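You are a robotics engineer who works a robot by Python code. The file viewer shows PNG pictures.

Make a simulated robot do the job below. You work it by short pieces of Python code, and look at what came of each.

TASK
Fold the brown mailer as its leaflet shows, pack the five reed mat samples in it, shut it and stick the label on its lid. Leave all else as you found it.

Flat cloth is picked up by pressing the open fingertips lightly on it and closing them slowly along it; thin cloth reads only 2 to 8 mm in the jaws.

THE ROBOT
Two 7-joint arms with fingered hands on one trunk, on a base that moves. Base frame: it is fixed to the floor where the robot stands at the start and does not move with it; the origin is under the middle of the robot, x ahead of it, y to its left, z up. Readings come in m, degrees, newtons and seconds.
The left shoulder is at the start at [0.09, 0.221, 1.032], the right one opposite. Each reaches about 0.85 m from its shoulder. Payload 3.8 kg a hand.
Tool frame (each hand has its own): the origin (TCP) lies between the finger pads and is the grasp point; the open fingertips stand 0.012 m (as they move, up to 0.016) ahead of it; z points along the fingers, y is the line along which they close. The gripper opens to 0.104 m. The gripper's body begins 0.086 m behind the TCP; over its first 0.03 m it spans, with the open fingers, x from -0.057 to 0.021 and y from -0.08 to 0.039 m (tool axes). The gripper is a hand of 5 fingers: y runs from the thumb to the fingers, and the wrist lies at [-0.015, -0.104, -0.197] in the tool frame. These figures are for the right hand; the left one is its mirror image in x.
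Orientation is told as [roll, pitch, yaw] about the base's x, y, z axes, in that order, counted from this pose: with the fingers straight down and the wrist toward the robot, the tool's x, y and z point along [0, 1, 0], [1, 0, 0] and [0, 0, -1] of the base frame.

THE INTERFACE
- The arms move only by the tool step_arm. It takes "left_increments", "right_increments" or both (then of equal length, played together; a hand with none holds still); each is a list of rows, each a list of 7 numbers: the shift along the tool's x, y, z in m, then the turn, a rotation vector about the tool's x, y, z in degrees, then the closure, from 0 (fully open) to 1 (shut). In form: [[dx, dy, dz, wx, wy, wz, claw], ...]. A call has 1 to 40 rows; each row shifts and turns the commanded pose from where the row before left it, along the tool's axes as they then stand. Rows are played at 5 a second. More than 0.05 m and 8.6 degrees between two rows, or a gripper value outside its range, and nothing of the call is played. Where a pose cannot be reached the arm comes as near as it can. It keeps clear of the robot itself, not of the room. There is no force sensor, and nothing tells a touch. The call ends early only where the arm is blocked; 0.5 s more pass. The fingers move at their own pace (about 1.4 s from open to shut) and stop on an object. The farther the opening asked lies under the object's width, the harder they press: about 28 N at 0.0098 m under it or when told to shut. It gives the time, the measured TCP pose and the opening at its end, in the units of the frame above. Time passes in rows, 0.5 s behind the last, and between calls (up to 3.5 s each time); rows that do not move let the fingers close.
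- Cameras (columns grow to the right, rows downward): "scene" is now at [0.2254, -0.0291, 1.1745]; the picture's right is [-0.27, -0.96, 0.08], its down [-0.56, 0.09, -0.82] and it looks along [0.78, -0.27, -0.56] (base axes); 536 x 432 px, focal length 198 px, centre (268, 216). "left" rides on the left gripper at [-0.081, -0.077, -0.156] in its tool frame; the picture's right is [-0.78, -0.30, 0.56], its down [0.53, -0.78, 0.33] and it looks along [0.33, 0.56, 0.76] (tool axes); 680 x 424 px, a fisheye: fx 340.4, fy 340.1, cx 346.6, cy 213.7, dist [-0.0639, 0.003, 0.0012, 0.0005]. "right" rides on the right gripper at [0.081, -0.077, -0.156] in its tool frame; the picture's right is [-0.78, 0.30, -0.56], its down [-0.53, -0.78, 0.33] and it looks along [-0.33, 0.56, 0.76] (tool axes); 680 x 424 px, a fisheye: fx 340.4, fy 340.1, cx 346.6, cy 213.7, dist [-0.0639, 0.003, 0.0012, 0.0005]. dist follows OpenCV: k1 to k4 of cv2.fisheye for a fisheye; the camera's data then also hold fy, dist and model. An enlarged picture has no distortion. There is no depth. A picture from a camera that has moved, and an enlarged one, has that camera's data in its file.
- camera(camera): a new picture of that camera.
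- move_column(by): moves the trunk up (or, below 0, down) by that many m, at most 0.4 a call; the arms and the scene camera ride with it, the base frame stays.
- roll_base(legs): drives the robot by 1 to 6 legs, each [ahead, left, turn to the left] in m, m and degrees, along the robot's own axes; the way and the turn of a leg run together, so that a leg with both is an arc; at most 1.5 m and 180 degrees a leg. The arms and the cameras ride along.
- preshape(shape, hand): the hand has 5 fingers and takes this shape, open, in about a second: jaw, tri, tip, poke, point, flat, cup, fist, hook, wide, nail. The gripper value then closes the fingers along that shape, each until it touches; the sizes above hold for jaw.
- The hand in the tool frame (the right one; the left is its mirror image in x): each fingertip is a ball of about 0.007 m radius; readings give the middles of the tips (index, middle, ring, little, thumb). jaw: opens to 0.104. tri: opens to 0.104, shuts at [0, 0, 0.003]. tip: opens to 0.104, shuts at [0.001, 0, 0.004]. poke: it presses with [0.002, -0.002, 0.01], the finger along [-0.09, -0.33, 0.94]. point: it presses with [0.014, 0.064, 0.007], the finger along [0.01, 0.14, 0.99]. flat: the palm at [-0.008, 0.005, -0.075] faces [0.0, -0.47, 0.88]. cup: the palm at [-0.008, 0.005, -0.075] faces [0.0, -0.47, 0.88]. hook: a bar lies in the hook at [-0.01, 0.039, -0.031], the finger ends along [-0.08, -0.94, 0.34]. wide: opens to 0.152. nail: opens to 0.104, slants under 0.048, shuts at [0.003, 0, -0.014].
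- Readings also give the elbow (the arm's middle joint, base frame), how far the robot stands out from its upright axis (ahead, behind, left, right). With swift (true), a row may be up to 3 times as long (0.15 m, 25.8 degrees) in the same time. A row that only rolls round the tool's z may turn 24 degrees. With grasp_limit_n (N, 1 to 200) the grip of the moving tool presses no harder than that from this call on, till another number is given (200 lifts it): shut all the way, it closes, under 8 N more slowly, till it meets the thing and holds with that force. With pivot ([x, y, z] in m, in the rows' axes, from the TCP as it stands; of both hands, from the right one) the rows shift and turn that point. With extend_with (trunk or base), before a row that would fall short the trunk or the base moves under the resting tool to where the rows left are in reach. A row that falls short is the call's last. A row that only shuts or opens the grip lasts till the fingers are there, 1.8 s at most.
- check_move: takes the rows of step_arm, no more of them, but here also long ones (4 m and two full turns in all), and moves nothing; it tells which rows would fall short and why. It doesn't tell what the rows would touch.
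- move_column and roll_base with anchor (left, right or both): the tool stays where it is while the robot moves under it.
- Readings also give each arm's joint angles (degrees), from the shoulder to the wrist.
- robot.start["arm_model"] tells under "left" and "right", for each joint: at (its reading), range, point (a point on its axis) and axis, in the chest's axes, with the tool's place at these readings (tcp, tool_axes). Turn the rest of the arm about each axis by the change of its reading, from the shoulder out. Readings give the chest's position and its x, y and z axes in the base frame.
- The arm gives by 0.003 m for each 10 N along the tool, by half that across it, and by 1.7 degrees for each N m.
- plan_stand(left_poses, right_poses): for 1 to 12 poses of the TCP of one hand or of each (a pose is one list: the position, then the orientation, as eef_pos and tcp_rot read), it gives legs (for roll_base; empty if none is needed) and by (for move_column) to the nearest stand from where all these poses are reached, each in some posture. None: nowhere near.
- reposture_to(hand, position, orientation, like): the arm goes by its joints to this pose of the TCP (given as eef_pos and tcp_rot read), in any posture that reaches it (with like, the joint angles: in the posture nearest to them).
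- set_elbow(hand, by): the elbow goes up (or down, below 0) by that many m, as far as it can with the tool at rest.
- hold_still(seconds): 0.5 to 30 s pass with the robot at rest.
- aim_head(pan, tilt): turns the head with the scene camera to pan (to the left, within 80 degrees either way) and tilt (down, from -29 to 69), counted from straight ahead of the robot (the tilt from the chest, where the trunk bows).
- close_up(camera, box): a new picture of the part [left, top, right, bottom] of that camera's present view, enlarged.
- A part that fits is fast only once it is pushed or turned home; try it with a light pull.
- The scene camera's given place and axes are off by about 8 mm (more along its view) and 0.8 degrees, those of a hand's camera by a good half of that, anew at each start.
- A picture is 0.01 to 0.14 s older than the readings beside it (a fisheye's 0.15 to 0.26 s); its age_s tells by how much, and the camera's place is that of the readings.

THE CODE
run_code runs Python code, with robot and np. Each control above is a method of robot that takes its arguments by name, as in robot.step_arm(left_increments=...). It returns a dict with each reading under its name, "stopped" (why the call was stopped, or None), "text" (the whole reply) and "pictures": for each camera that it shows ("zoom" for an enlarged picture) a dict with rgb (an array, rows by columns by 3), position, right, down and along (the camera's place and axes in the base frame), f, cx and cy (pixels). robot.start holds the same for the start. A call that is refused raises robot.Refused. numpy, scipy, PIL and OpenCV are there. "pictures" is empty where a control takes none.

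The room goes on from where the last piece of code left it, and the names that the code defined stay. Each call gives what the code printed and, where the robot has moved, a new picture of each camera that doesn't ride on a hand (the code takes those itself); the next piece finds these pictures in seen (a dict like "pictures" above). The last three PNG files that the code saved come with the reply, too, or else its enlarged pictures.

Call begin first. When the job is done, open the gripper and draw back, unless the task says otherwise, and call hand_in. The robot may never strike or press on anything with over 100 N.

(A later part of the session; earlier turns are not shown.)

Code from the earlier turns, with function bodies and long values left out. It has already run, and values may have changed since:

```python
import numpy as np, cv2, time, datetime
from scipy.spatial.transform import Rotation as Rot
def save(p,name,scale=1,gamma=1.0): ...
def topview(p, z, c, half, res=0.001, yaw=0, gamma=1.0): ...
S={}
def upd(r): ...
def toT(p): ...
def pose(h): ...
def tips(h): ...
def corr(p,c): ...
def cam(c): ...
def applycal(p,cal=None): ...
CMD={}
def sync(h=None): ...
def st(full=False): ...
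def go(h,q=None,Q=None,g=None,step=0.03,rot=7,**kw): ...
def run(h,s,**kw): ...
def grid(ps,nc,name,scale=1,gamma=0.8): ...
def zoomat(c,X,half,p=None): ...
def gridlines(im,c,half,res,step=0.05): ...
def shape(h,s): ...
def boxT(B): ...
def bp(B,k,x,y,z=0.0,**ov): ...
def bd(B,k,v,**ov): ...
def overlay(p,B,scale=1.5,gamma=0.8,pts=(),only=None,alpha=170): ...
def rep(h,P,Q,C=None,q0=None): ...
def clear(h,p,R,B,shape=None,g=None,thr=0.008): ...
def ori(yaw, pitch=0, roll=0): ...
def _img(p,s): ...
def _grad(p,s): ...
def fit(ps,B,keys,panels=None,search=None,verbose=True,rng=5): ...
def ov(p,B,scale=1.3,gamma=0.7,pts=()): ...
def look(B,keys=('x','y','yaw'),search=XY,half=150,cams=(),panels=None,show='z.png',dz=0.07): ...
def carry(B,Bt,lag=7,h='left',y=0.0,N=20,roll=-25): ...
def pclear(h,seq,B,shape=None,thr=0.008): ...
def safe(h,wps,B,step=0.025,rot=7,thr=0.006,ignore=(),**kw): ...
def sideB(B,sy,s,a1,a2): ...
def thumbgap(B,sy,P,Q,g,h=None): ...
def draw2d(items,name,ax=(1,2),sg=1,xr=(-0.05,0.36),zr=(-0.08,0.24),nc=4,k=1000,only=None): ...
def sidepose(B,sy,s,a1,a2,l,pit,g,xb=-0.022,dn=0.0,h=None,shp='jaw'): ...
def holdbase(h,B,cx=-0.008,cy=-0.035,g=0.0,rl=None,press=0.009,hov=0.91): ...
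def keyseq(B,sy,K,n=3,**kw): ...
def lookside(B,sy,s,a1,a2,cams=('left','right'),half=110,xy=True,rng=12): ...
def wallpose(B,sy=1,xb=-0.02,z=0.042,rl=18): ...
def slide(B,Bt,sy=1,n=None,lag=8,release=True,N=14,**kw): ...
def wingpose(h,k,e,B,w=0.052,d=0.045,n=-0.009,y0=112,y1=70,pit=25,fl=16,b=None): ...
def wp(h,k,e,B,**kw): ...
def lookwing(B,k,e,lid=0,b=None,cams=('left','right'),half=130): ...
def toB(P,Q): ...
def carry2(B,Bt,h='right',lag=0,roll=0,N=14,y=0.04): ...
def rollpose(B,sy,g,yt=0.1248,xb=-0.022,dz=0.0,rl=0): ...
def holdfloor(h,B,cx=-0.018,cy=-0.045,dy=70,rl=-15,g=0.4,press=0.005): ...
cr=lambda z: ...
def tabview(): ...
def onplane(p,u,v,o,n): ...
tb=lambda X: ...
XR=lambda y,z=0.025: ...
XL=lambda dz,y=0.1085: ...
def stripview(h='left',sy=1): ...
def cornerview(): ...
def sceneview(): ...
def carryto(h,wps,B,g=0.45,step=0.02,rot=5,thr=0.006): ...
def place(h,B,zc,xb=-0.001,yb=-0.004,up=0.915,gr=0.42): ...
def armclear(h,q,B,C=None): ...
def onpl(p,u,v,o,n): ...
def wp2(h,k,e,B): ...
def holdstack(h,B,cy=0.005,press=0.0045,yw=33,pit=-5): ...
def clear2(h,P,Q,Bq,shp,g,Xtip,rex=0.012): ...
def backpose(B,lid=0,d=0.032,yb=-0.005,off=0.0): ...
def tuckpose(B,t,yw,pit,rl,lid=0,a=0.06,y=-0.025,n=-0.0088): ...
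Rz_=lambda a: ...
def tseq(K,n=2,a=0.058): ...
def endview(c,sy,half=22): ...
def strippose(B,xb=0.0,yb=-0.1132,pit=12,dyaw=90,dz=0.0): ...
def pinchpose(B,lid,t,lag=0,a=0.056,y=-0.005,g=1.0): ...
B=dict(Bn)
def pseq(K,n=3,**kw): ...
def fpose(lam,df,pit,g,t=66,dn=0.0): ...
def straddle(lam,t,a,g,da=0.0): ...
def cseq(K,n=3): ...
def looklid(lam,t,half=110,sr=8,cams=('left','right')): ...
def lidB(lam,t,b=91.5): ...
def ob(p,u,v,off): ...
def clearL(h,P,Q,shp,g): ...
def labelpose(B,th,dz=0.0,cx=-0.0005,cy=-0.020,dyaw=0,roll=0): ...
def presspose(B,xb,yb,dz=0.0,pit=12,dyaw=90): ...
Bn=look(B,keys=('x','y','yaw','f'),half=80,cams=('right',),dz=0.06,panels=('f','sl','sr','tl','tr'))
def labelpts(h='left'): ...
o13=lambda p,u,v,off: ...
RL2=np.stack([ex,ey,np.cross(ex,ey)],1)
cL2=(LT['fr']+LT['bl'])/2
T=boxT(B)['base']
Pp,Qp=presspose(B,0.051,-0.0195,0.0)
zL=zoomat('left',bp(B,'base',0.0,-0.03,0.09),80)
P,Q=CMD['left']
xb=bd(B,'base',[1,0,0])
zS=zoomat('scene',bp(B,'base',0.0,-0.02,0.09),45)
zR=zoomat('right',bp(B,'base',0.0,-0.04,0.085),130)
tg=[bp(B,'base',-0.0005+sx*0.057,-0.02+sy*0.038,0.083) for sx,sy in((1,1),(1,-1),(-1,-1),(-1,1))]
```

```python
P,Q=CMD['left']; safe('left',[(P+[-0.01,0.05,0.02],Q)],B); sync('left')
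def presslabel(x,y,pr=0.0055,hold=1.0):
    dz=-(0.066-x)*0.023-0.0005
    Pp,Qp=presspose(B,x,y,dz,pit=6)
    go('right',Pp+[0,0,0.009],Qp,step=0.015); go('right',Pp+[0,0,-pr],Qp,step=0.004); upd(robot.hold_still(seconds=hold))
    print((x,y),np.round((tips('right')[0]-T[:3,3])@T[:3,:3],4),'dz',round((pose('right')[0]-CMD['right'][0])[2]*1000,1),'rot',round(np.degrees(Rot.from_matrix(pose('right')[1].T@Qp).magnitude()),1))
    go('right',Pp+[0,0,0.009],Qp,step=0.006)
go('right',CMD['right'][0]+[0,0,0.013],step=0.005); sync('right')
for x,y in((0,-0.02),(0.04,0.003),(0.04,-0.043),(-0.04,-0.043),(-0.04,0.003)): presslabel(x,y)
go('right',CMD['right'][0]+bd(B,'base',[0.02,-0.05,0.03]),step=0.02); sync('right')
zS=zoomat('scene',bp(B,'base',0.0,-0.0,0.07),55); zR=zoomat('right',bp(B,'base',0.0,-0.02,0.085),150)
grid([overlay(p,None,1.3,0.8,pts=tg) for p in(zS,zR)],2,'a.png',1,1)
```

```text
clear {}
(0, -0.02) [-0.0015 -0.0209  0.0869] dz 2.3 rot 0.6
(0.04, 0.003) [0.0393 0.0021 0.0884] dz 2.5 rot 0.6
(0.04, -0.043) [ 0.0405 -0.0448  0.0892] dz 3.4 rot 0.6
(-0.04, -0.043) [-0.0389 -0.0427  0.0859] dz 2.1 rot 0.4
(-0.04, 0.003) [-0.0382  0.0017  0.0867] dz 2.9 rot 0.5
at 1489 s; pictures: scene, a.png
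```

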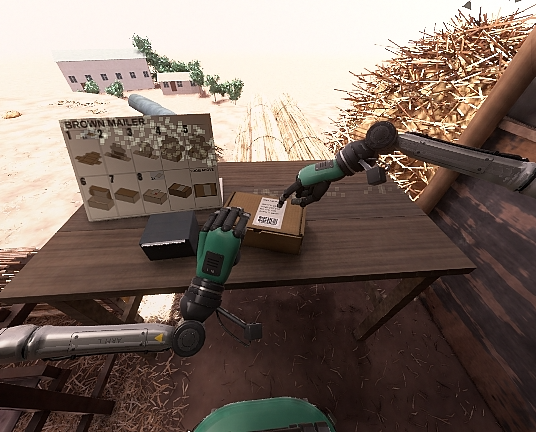

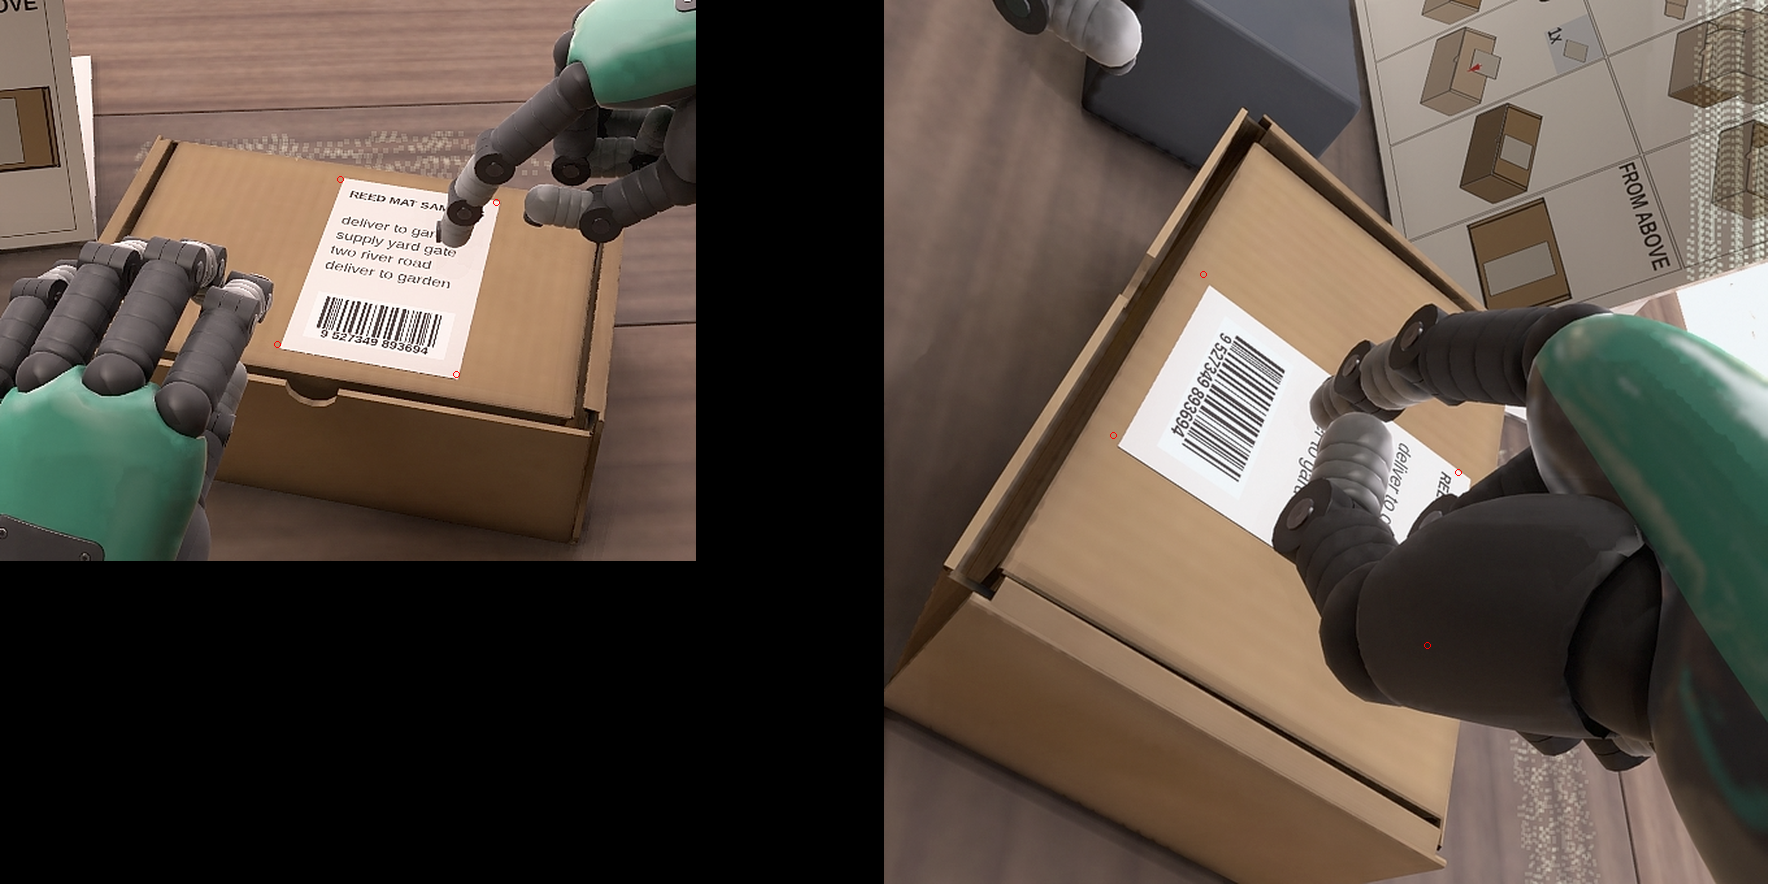

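```python
for x,y in((0.035,-0.02),(-0.035,-0.02),(0,-0.02)): presslabel(x,y,pr=0.0105,hold=2.0)
go('right',CMD['right'][0]+bd(B,'base',[0.02,-0.05,0.03]),step=0.02); sync('right')
zS=zoomat('scene',bp(B,'base',0.0,-0.0,0.07),55); zR=zoomat('right',bp(B,'base',0.0,-0.02,0.085),150)
grid([overlay(p,None,1.3,0.8,pts=tg) for p in(zS,zR)],2,'a.png',1,1)
```

```text
(0.035, -0.02) [ 0.0353 -0.0206  0.088 ] dz 7.4 rot 1.4
(-0.035, -0.02) [-0.0346 -0.0201  0.0859] dz 5.6 rot 1.4
(0, -0.02) [ 0.0008 -0.0224  0.0878] dz 6.8 rot 1.0
at 1508 s; pictures: scene, a.png
```

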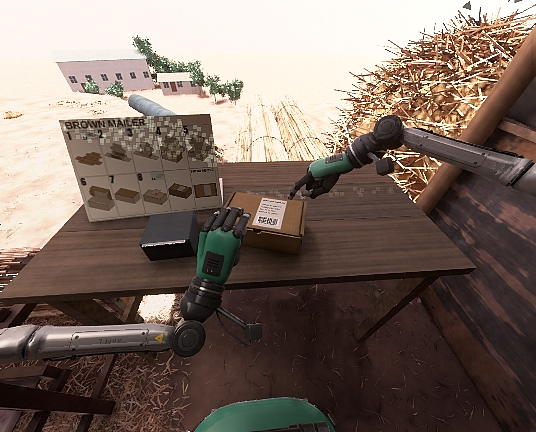

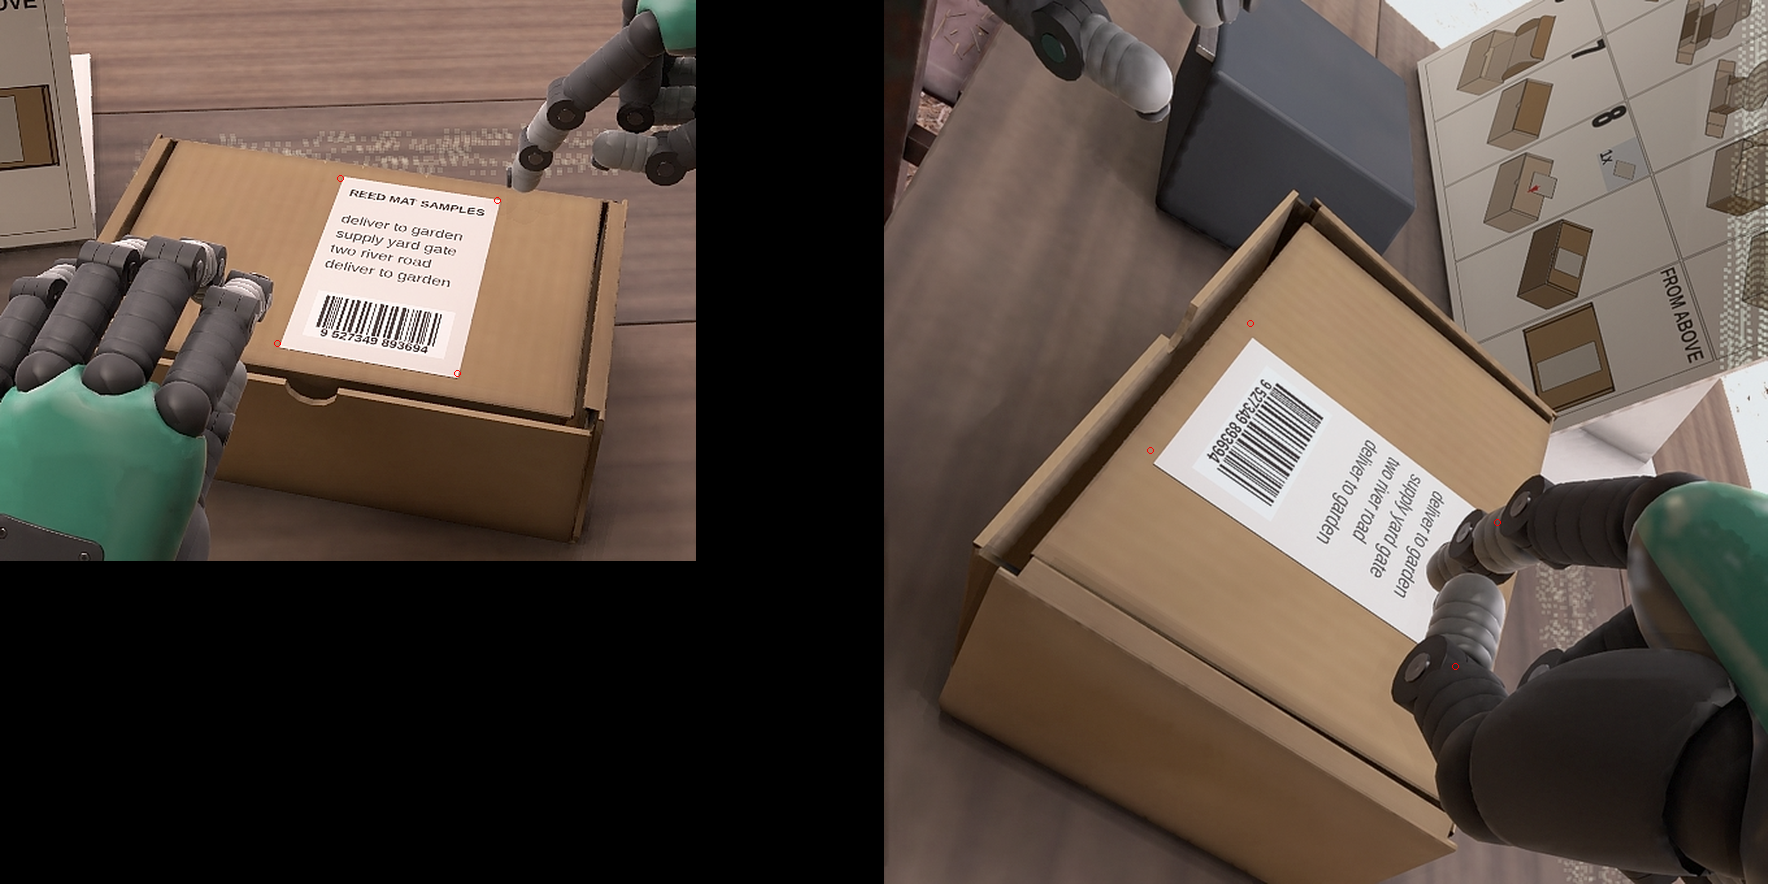

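```python
Qf=ori(B['yaw'],62)
def frontpose(x): 
    return bp(B,'base',x-0.0013-0.0075,0.035,0.068)-Qf@np.array([0,0.007,0.004]),Qf
P0,_=frontpose(-0.088)
print(clear('left',*frontpose(-0.0750),B,'jaw',1.0,thr=0.012)); rep('left',P0,Qf,q0=S['left_joint angles'])
safe('left',[(P0+bd(B,'base',[-0.012,0,0.03]),Qf,1.0),(P0,Qf,1.0)],B,step=0.015,thr=0.004); sync('left')
Pp,Qp=presspose(B,0.0,-0.01,-0.002,pit=6)
safe('right',[(Pp+[0,0,0.02],Qp),(Pp+[0,0,0.009],Qp)],B,thr=0.003); sync('right'); go('right',Pp+[0,0,-0.0095],Qp,step=0.004)
for x in(-0.078,-0.074,-0.071,-0.069,-0.0675):
    go('left',*frontpose(x),step=0.003); print(x,np.round((tips('left')[[0,1,4]]-T[:3,3])@T[:3,:3],4).tolist(),np.round(((pose('left')[0]-CMD['left'][0])@T[:3,:3])*1000,1))
    if ((pose('left')[0]-CMD['left'][0])@T[:3,0])<-0.003: break
zR=zoomat('right',bp(B,'base',-0.05,-0.02,0.08),170); zS=zoomat('scene',bp(B,'base',-0.03,-0.03,0.07),50); grid([zS,zR],2,'a.png',1.2,0.8)
```

```text
{'f': (1, (-6, 6, 4)), 'lid': (11, (11, 16, -5)), 'tuck': (8, (-6, 6, 4))}
left [ 0.425 -0.156  0.865] [ 57  46 -97 120 -62 -69 110]  0.0 elb [0.15 0.23 0.97] wr [ 0.22 -0.08  0.87]
clear {}
clear {'lid': (8, (14, 64, 0), 3)}
-0.078 [[-0.0872, 0.0279, 0.0666], [-0.0889, 0.0443, 0.0656], [-0.0923, 0.0337, 0.0595]] [ 0.9 -1.7  0.9]
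-0.074 [[-0.0824, 0.0283, 0.0647], [-0.0842, 0.0447, 0.0637], [-0.0882, 0.0347, 0.0591]] [ 1.7 -1.3 -1. ]
-0.071 [[-0.0791, 0.0283, 0.0658], [-0.0809, 0.0447, 0.0648], [-0.0848, 0.0347, 0.0602]] [ 2.  -1.3  0.1]
-0.069 [[-0.0788, 0.0269, 0.065], [-0.0797, 0.044, 0.0652], [-0.0837, 0.034, 0.0606]] [ 1.1 -2.   0.5]
-0.0675 [[-0.0786, 0.0269, 0.065], [-0.0795, 0.044, 0.0652], [-0.0835, 0.034, 0.0606]] [-0.1 -2.   0.5]
at 1517 s; pictures: scene, a.png
```

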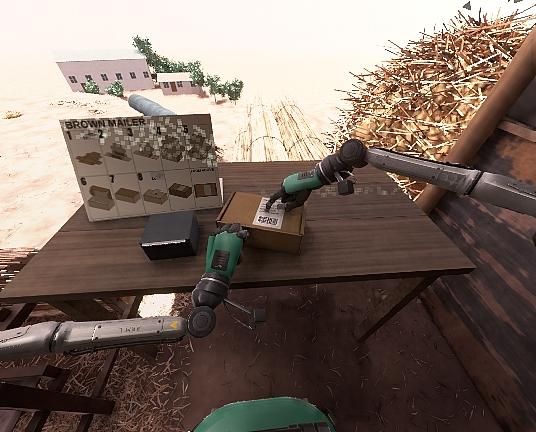

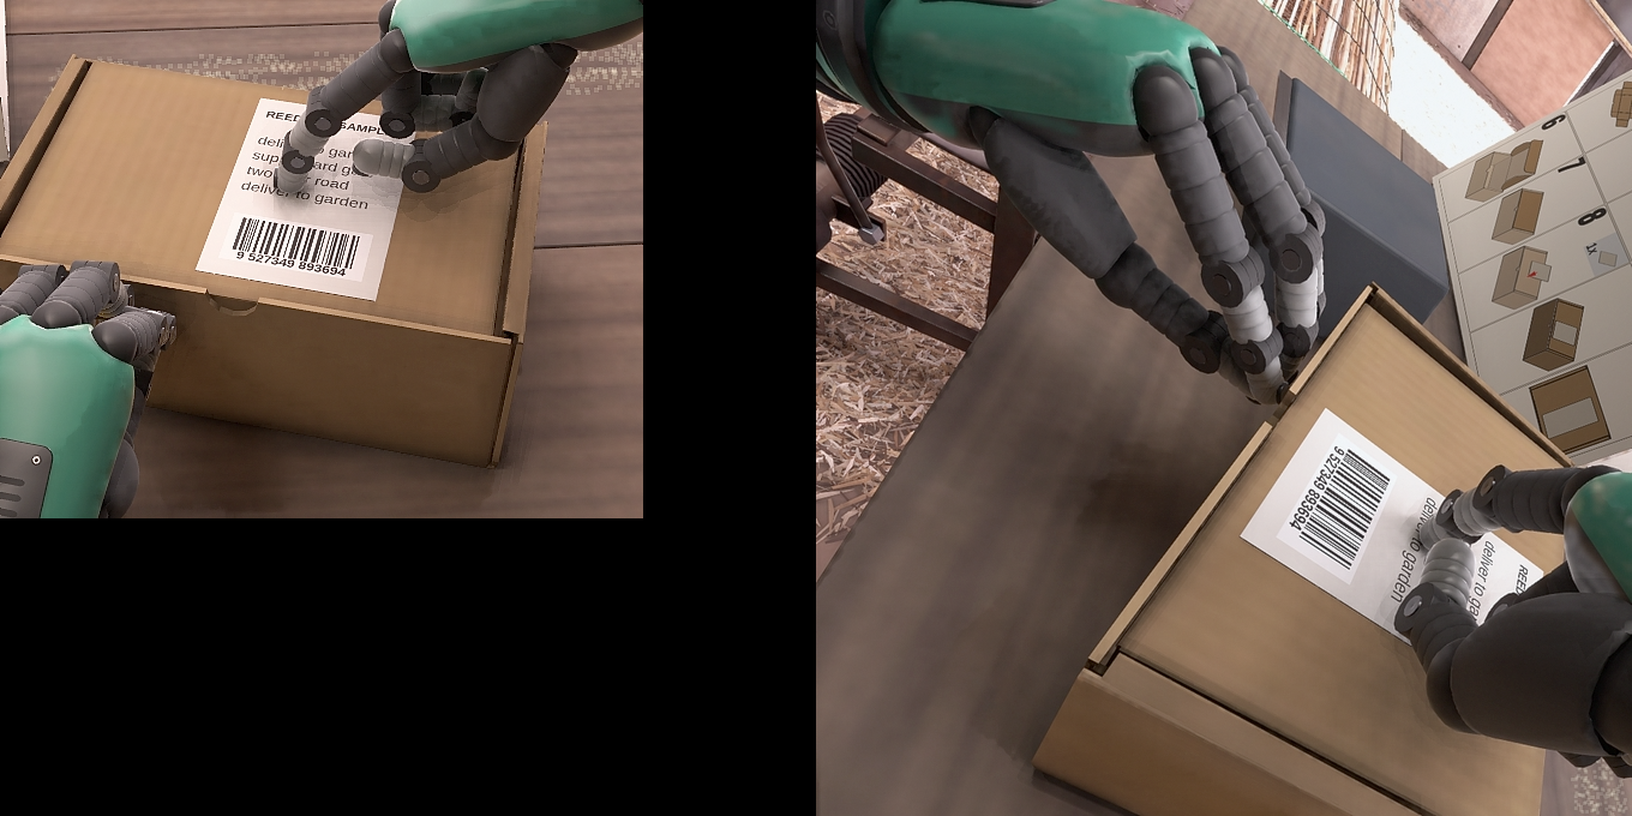

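```python
zA=zoomat('scene',bp(B,'base',0.0,-0.02,0.085),45)
go('right',Pp+[0,0,-0.004],Qp,step=0.003); print((tips('right')[0]-T[:3,3])@T[:3,:3],(pose('right')[0]-CMD['right'][0])*1000)
go('right',Pp+[0,0,-0.0045]-xb*0.012,Qp,step=0.002); print((tips('right')[0]-T[:3,3])@T[:3,:3],(pose('right')[0]-CMD['right'][0])*1000)
zB=zoomat('scene',bp(B,'base',0.0,-0.02,0.085),45)
go('right',Pp+[0,0,0.012]-xb*0.012,Qp,step=0.004)
go('left',*frontpose(-0.08),step=0.002); go('left',*frontpose(-0.10),step=0.008); sync()
upd(robot.hold_still(seconds=2))
zC=zoomat('scene',bp(B,'base',0.0,-0.02,0.085),45); zR=zoomat('right',bp(B,'base',-0.05,-0.02,0.08),170)
grid([overlay(p,None,1.2,0.8,pts=tg) for p in(zA,zB,zC)],3,'a.png',1,1); save(zR,'b.png',1.2,0.8)
```

```text
[ 0.0017 -0.0117  0.0887] [1.3057 0.1315 4.1376]
[-0.0124 -0.0118  0.0874] [-0.4761 -1.0478  2.0376]
at 1526 s; pictures: scene, a.png, b.png
```

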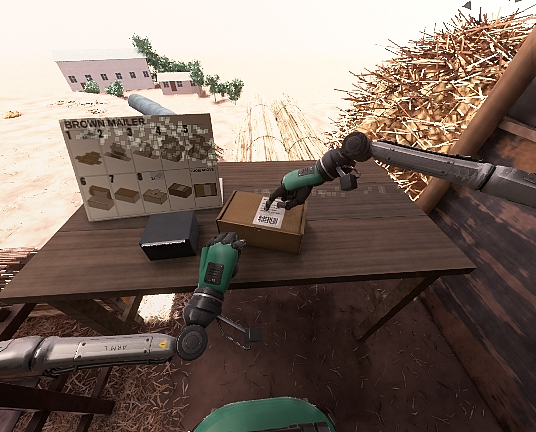

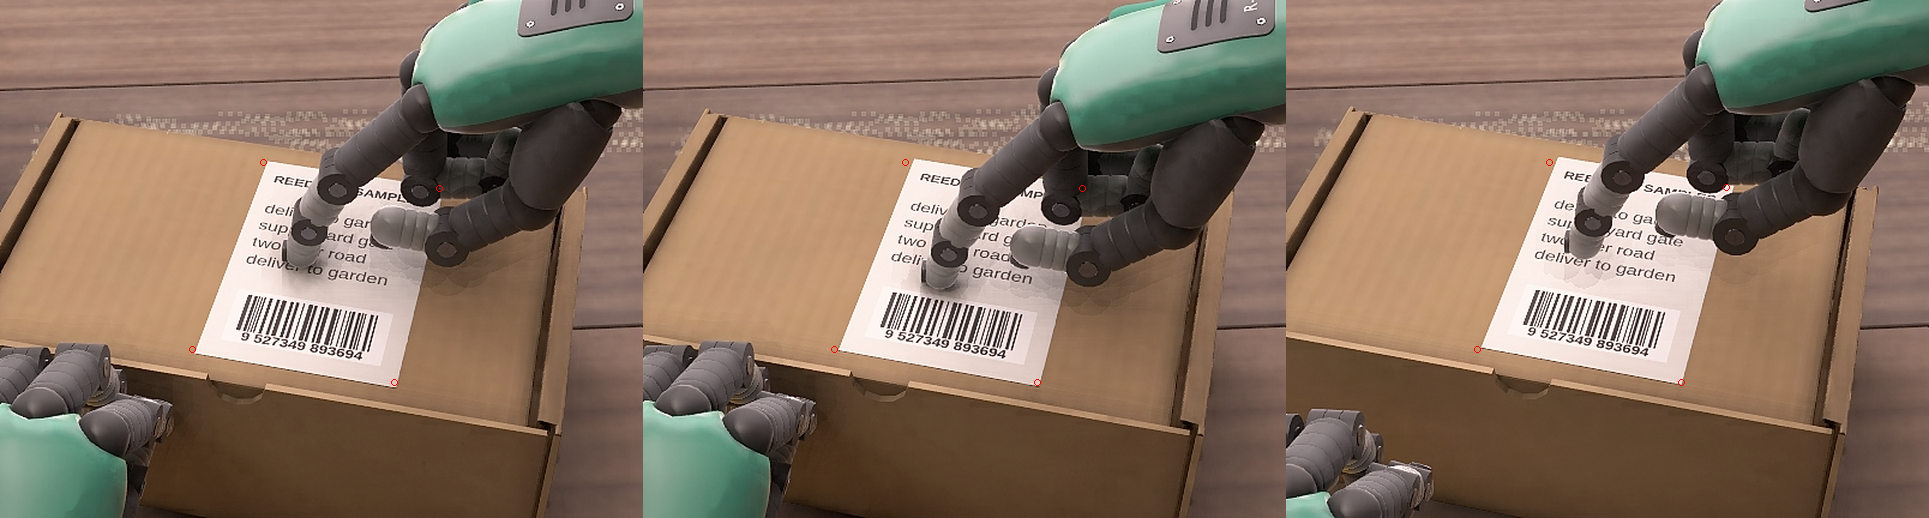

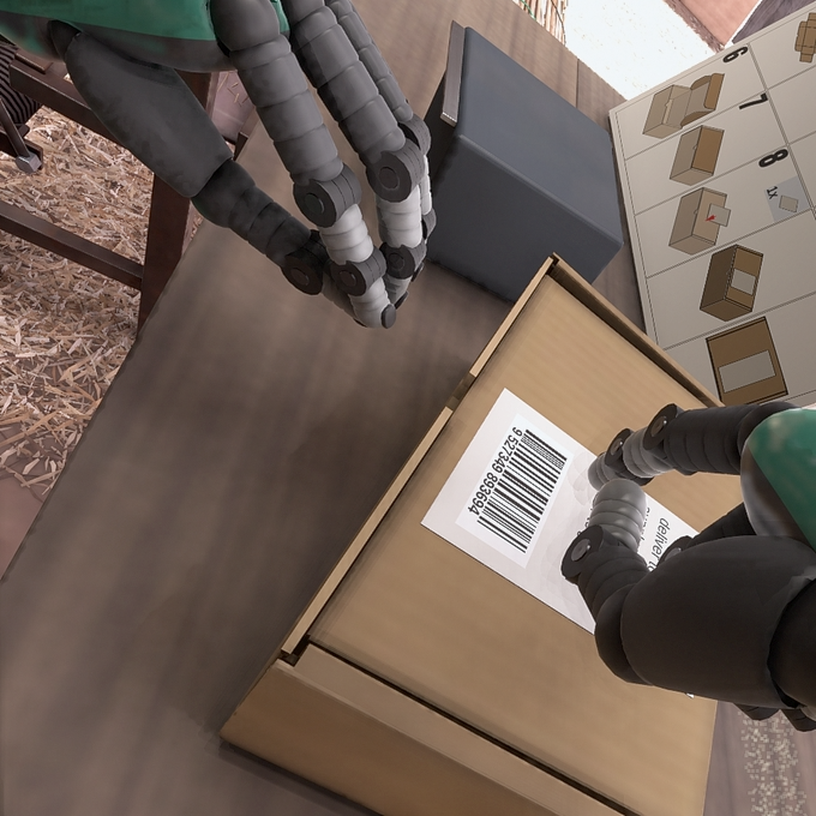

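```python
safe('right',[(pose('right')[0]+[0,0,0.04],None),([0.44,-0.50,0.97],ori(50,10))],B)
safe('left',[([0.40,-0.13,0.90],ori(-10,72)),([0.41,-0.06,0.93],ori(-5,85)),([0.41,0.06,0.93],ori(0,85)),([0.44,0.18,0.92],ori(0,68)),([0.44,0.22,0.96],ori(-5,30),0.0)],B)
shape('right','jaw'); sync(); upd(robot.aim_head(pan=0,tilt=42)); upd(robot.hold_still(seconds=20)); st()
psn=cam('scene'); zS=zoomat('scene',bp(B,'base',0.0,0.0,0.06),55,psn); zR=zoomat('right',bp(B,'base',0,0,0.06),110); zL=zoomat('left',bp(B,'base',0,0,0.06),80)
Bn=fit([zS,zR,zL],{**B,'f':90},('x','y','yaw','f'),('f','sl','sr','tl','tr'))
grid([zS,zR,zL],3,'a.png',0.95,0.75)
B.update({k:Bn[k] for k in('x','y','yaw','f')})
grid([endview('scene',1),endview('scene',-1),topview(zS,0.8835,bp(B,'base',0,0),(0.13,0.1),0.0005,B['yaw'],0.8)],3,'b.png',1,1)
```

```text
clear {}
clear {}
left: p=[0.4419 0.2194 0.9611] rpy=[  0.1 -30.2  -5.3] w=0.0969 jaw elb=[-0.042  0.318  1.206] q=[42.6, 111.4, -51.5, 124.3, 6.0, -11.7, 95.2] err=[-0.1  0.1  0. ]mm 0.1deg
right: p=[ 0.4406 -0.5004  0.9654] rpy=[ -0.  -10.   50.3] w=0.0958 jaw elb=[ 0.046 -0.693  1.125] q=[98.5, 86.0, -86.2, 104.6, 118.7, -53.9, -40.1] err=[-0.1  0.1  0.1]mm 0.1deg
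base [-0.0663 -0.1844  0.4   ] chest [-0.0484 -0.1827  1.1312] t 1555.8
fit {'x': 0.5144, 'y': -0.2203, 'yaw': -16.5, 'f': 91.8} inl 0.98 184
at 1559 s; pictures: scene, a.png, b.png
```

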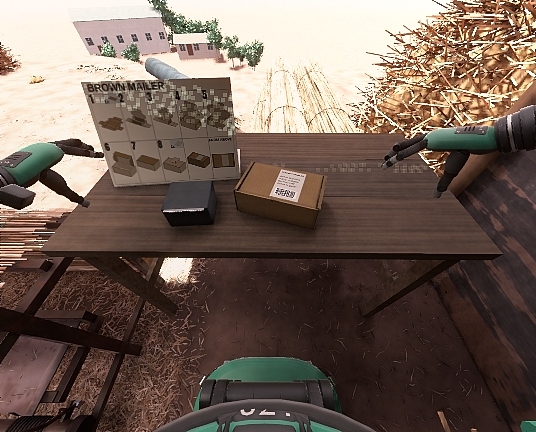

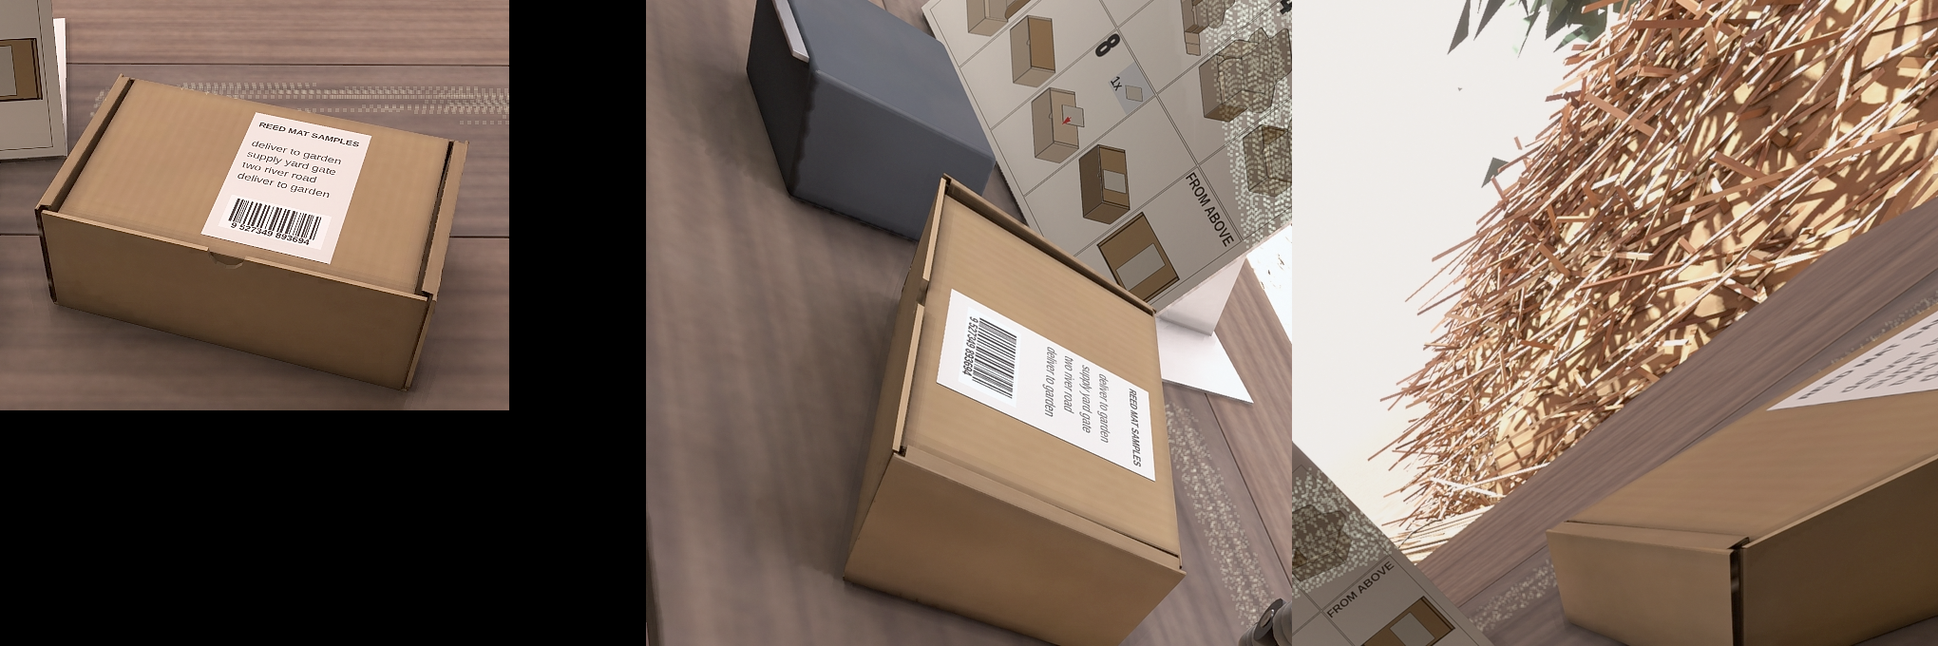

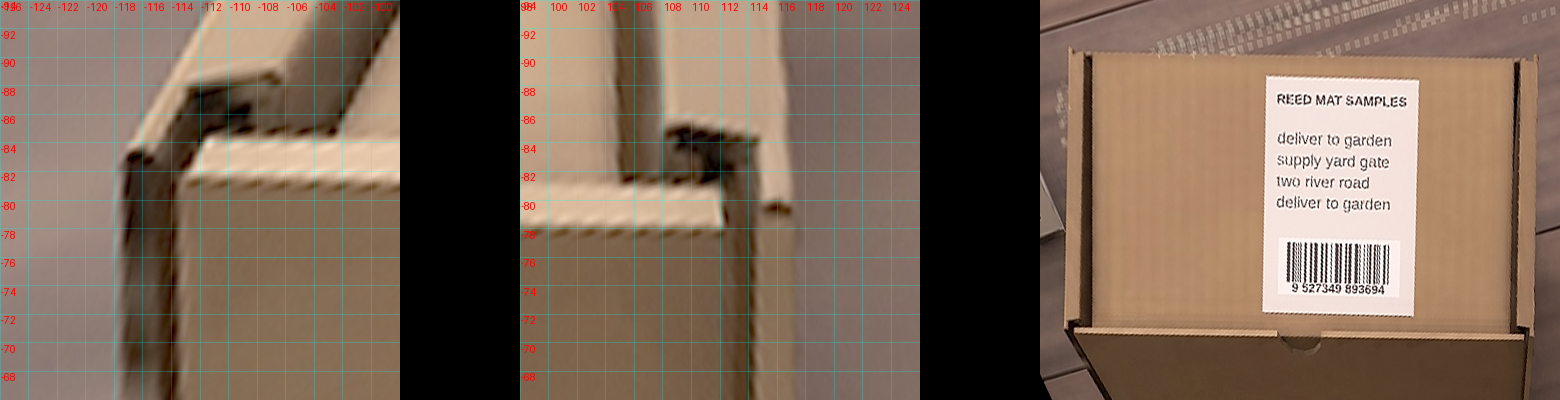

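```python
p0=applycal(corr(toT(robot.start['pictures']['scene']),'scene'))
c=(0.55,0.05); half=(0.38,0.22)
a=gridlines(topview(p0,0.874,c,half,0.001,0,0.7),c,half,0.001); b=gridlines(topview(psn,0.874,c,half,0.001,0,0.7),c,half,0.001)
grid([a,b,p0,psn],2,'a.png',1,1)
```

```text
at 1559 s; pictures: a.png
```

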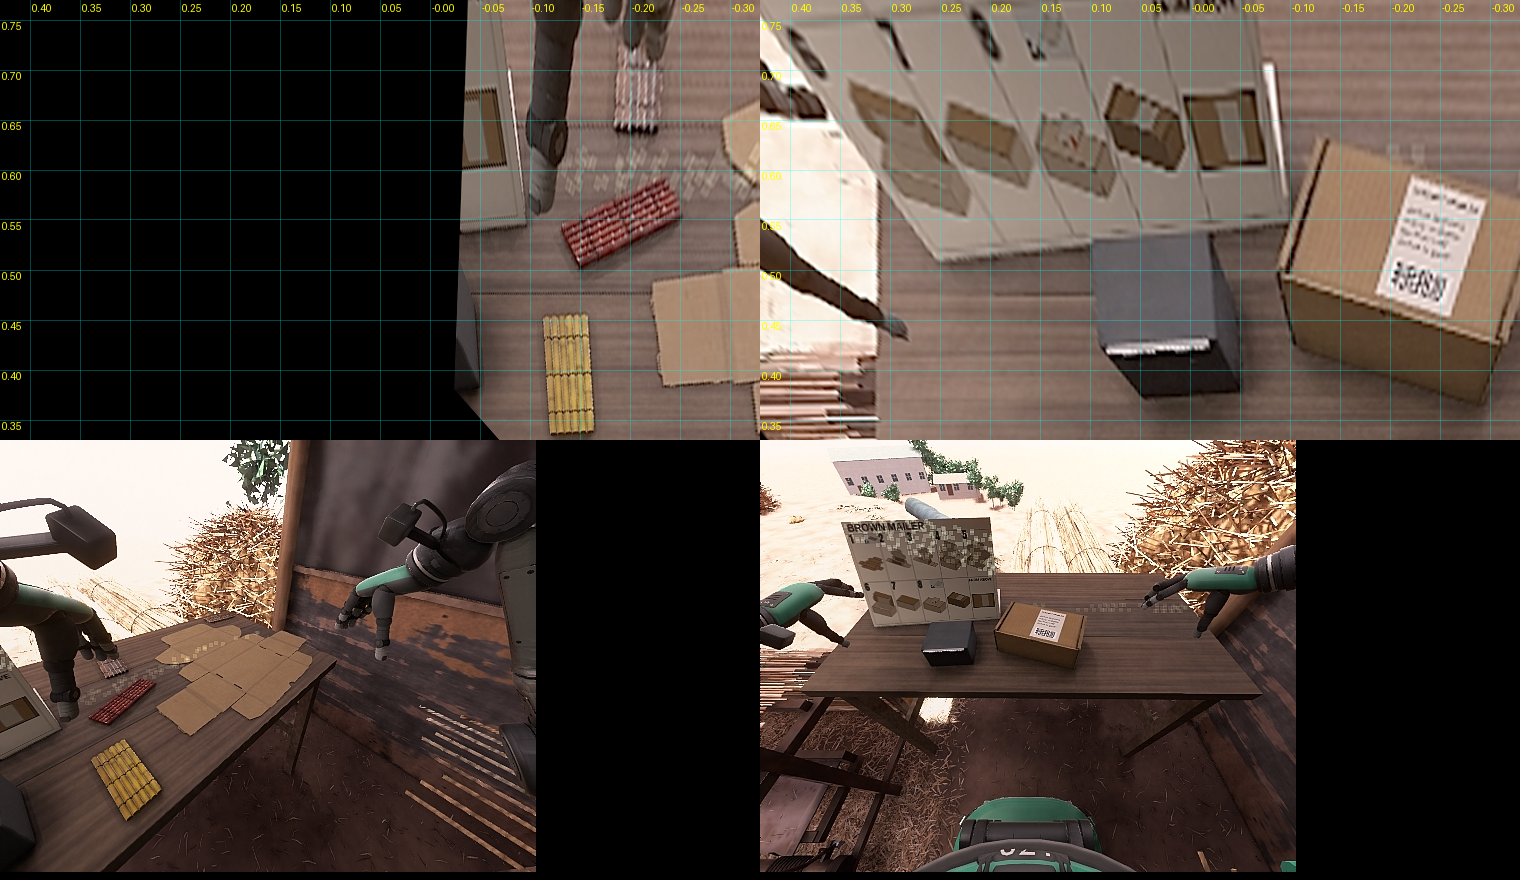

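Request:
hand_in()

```text
Handed in.
```

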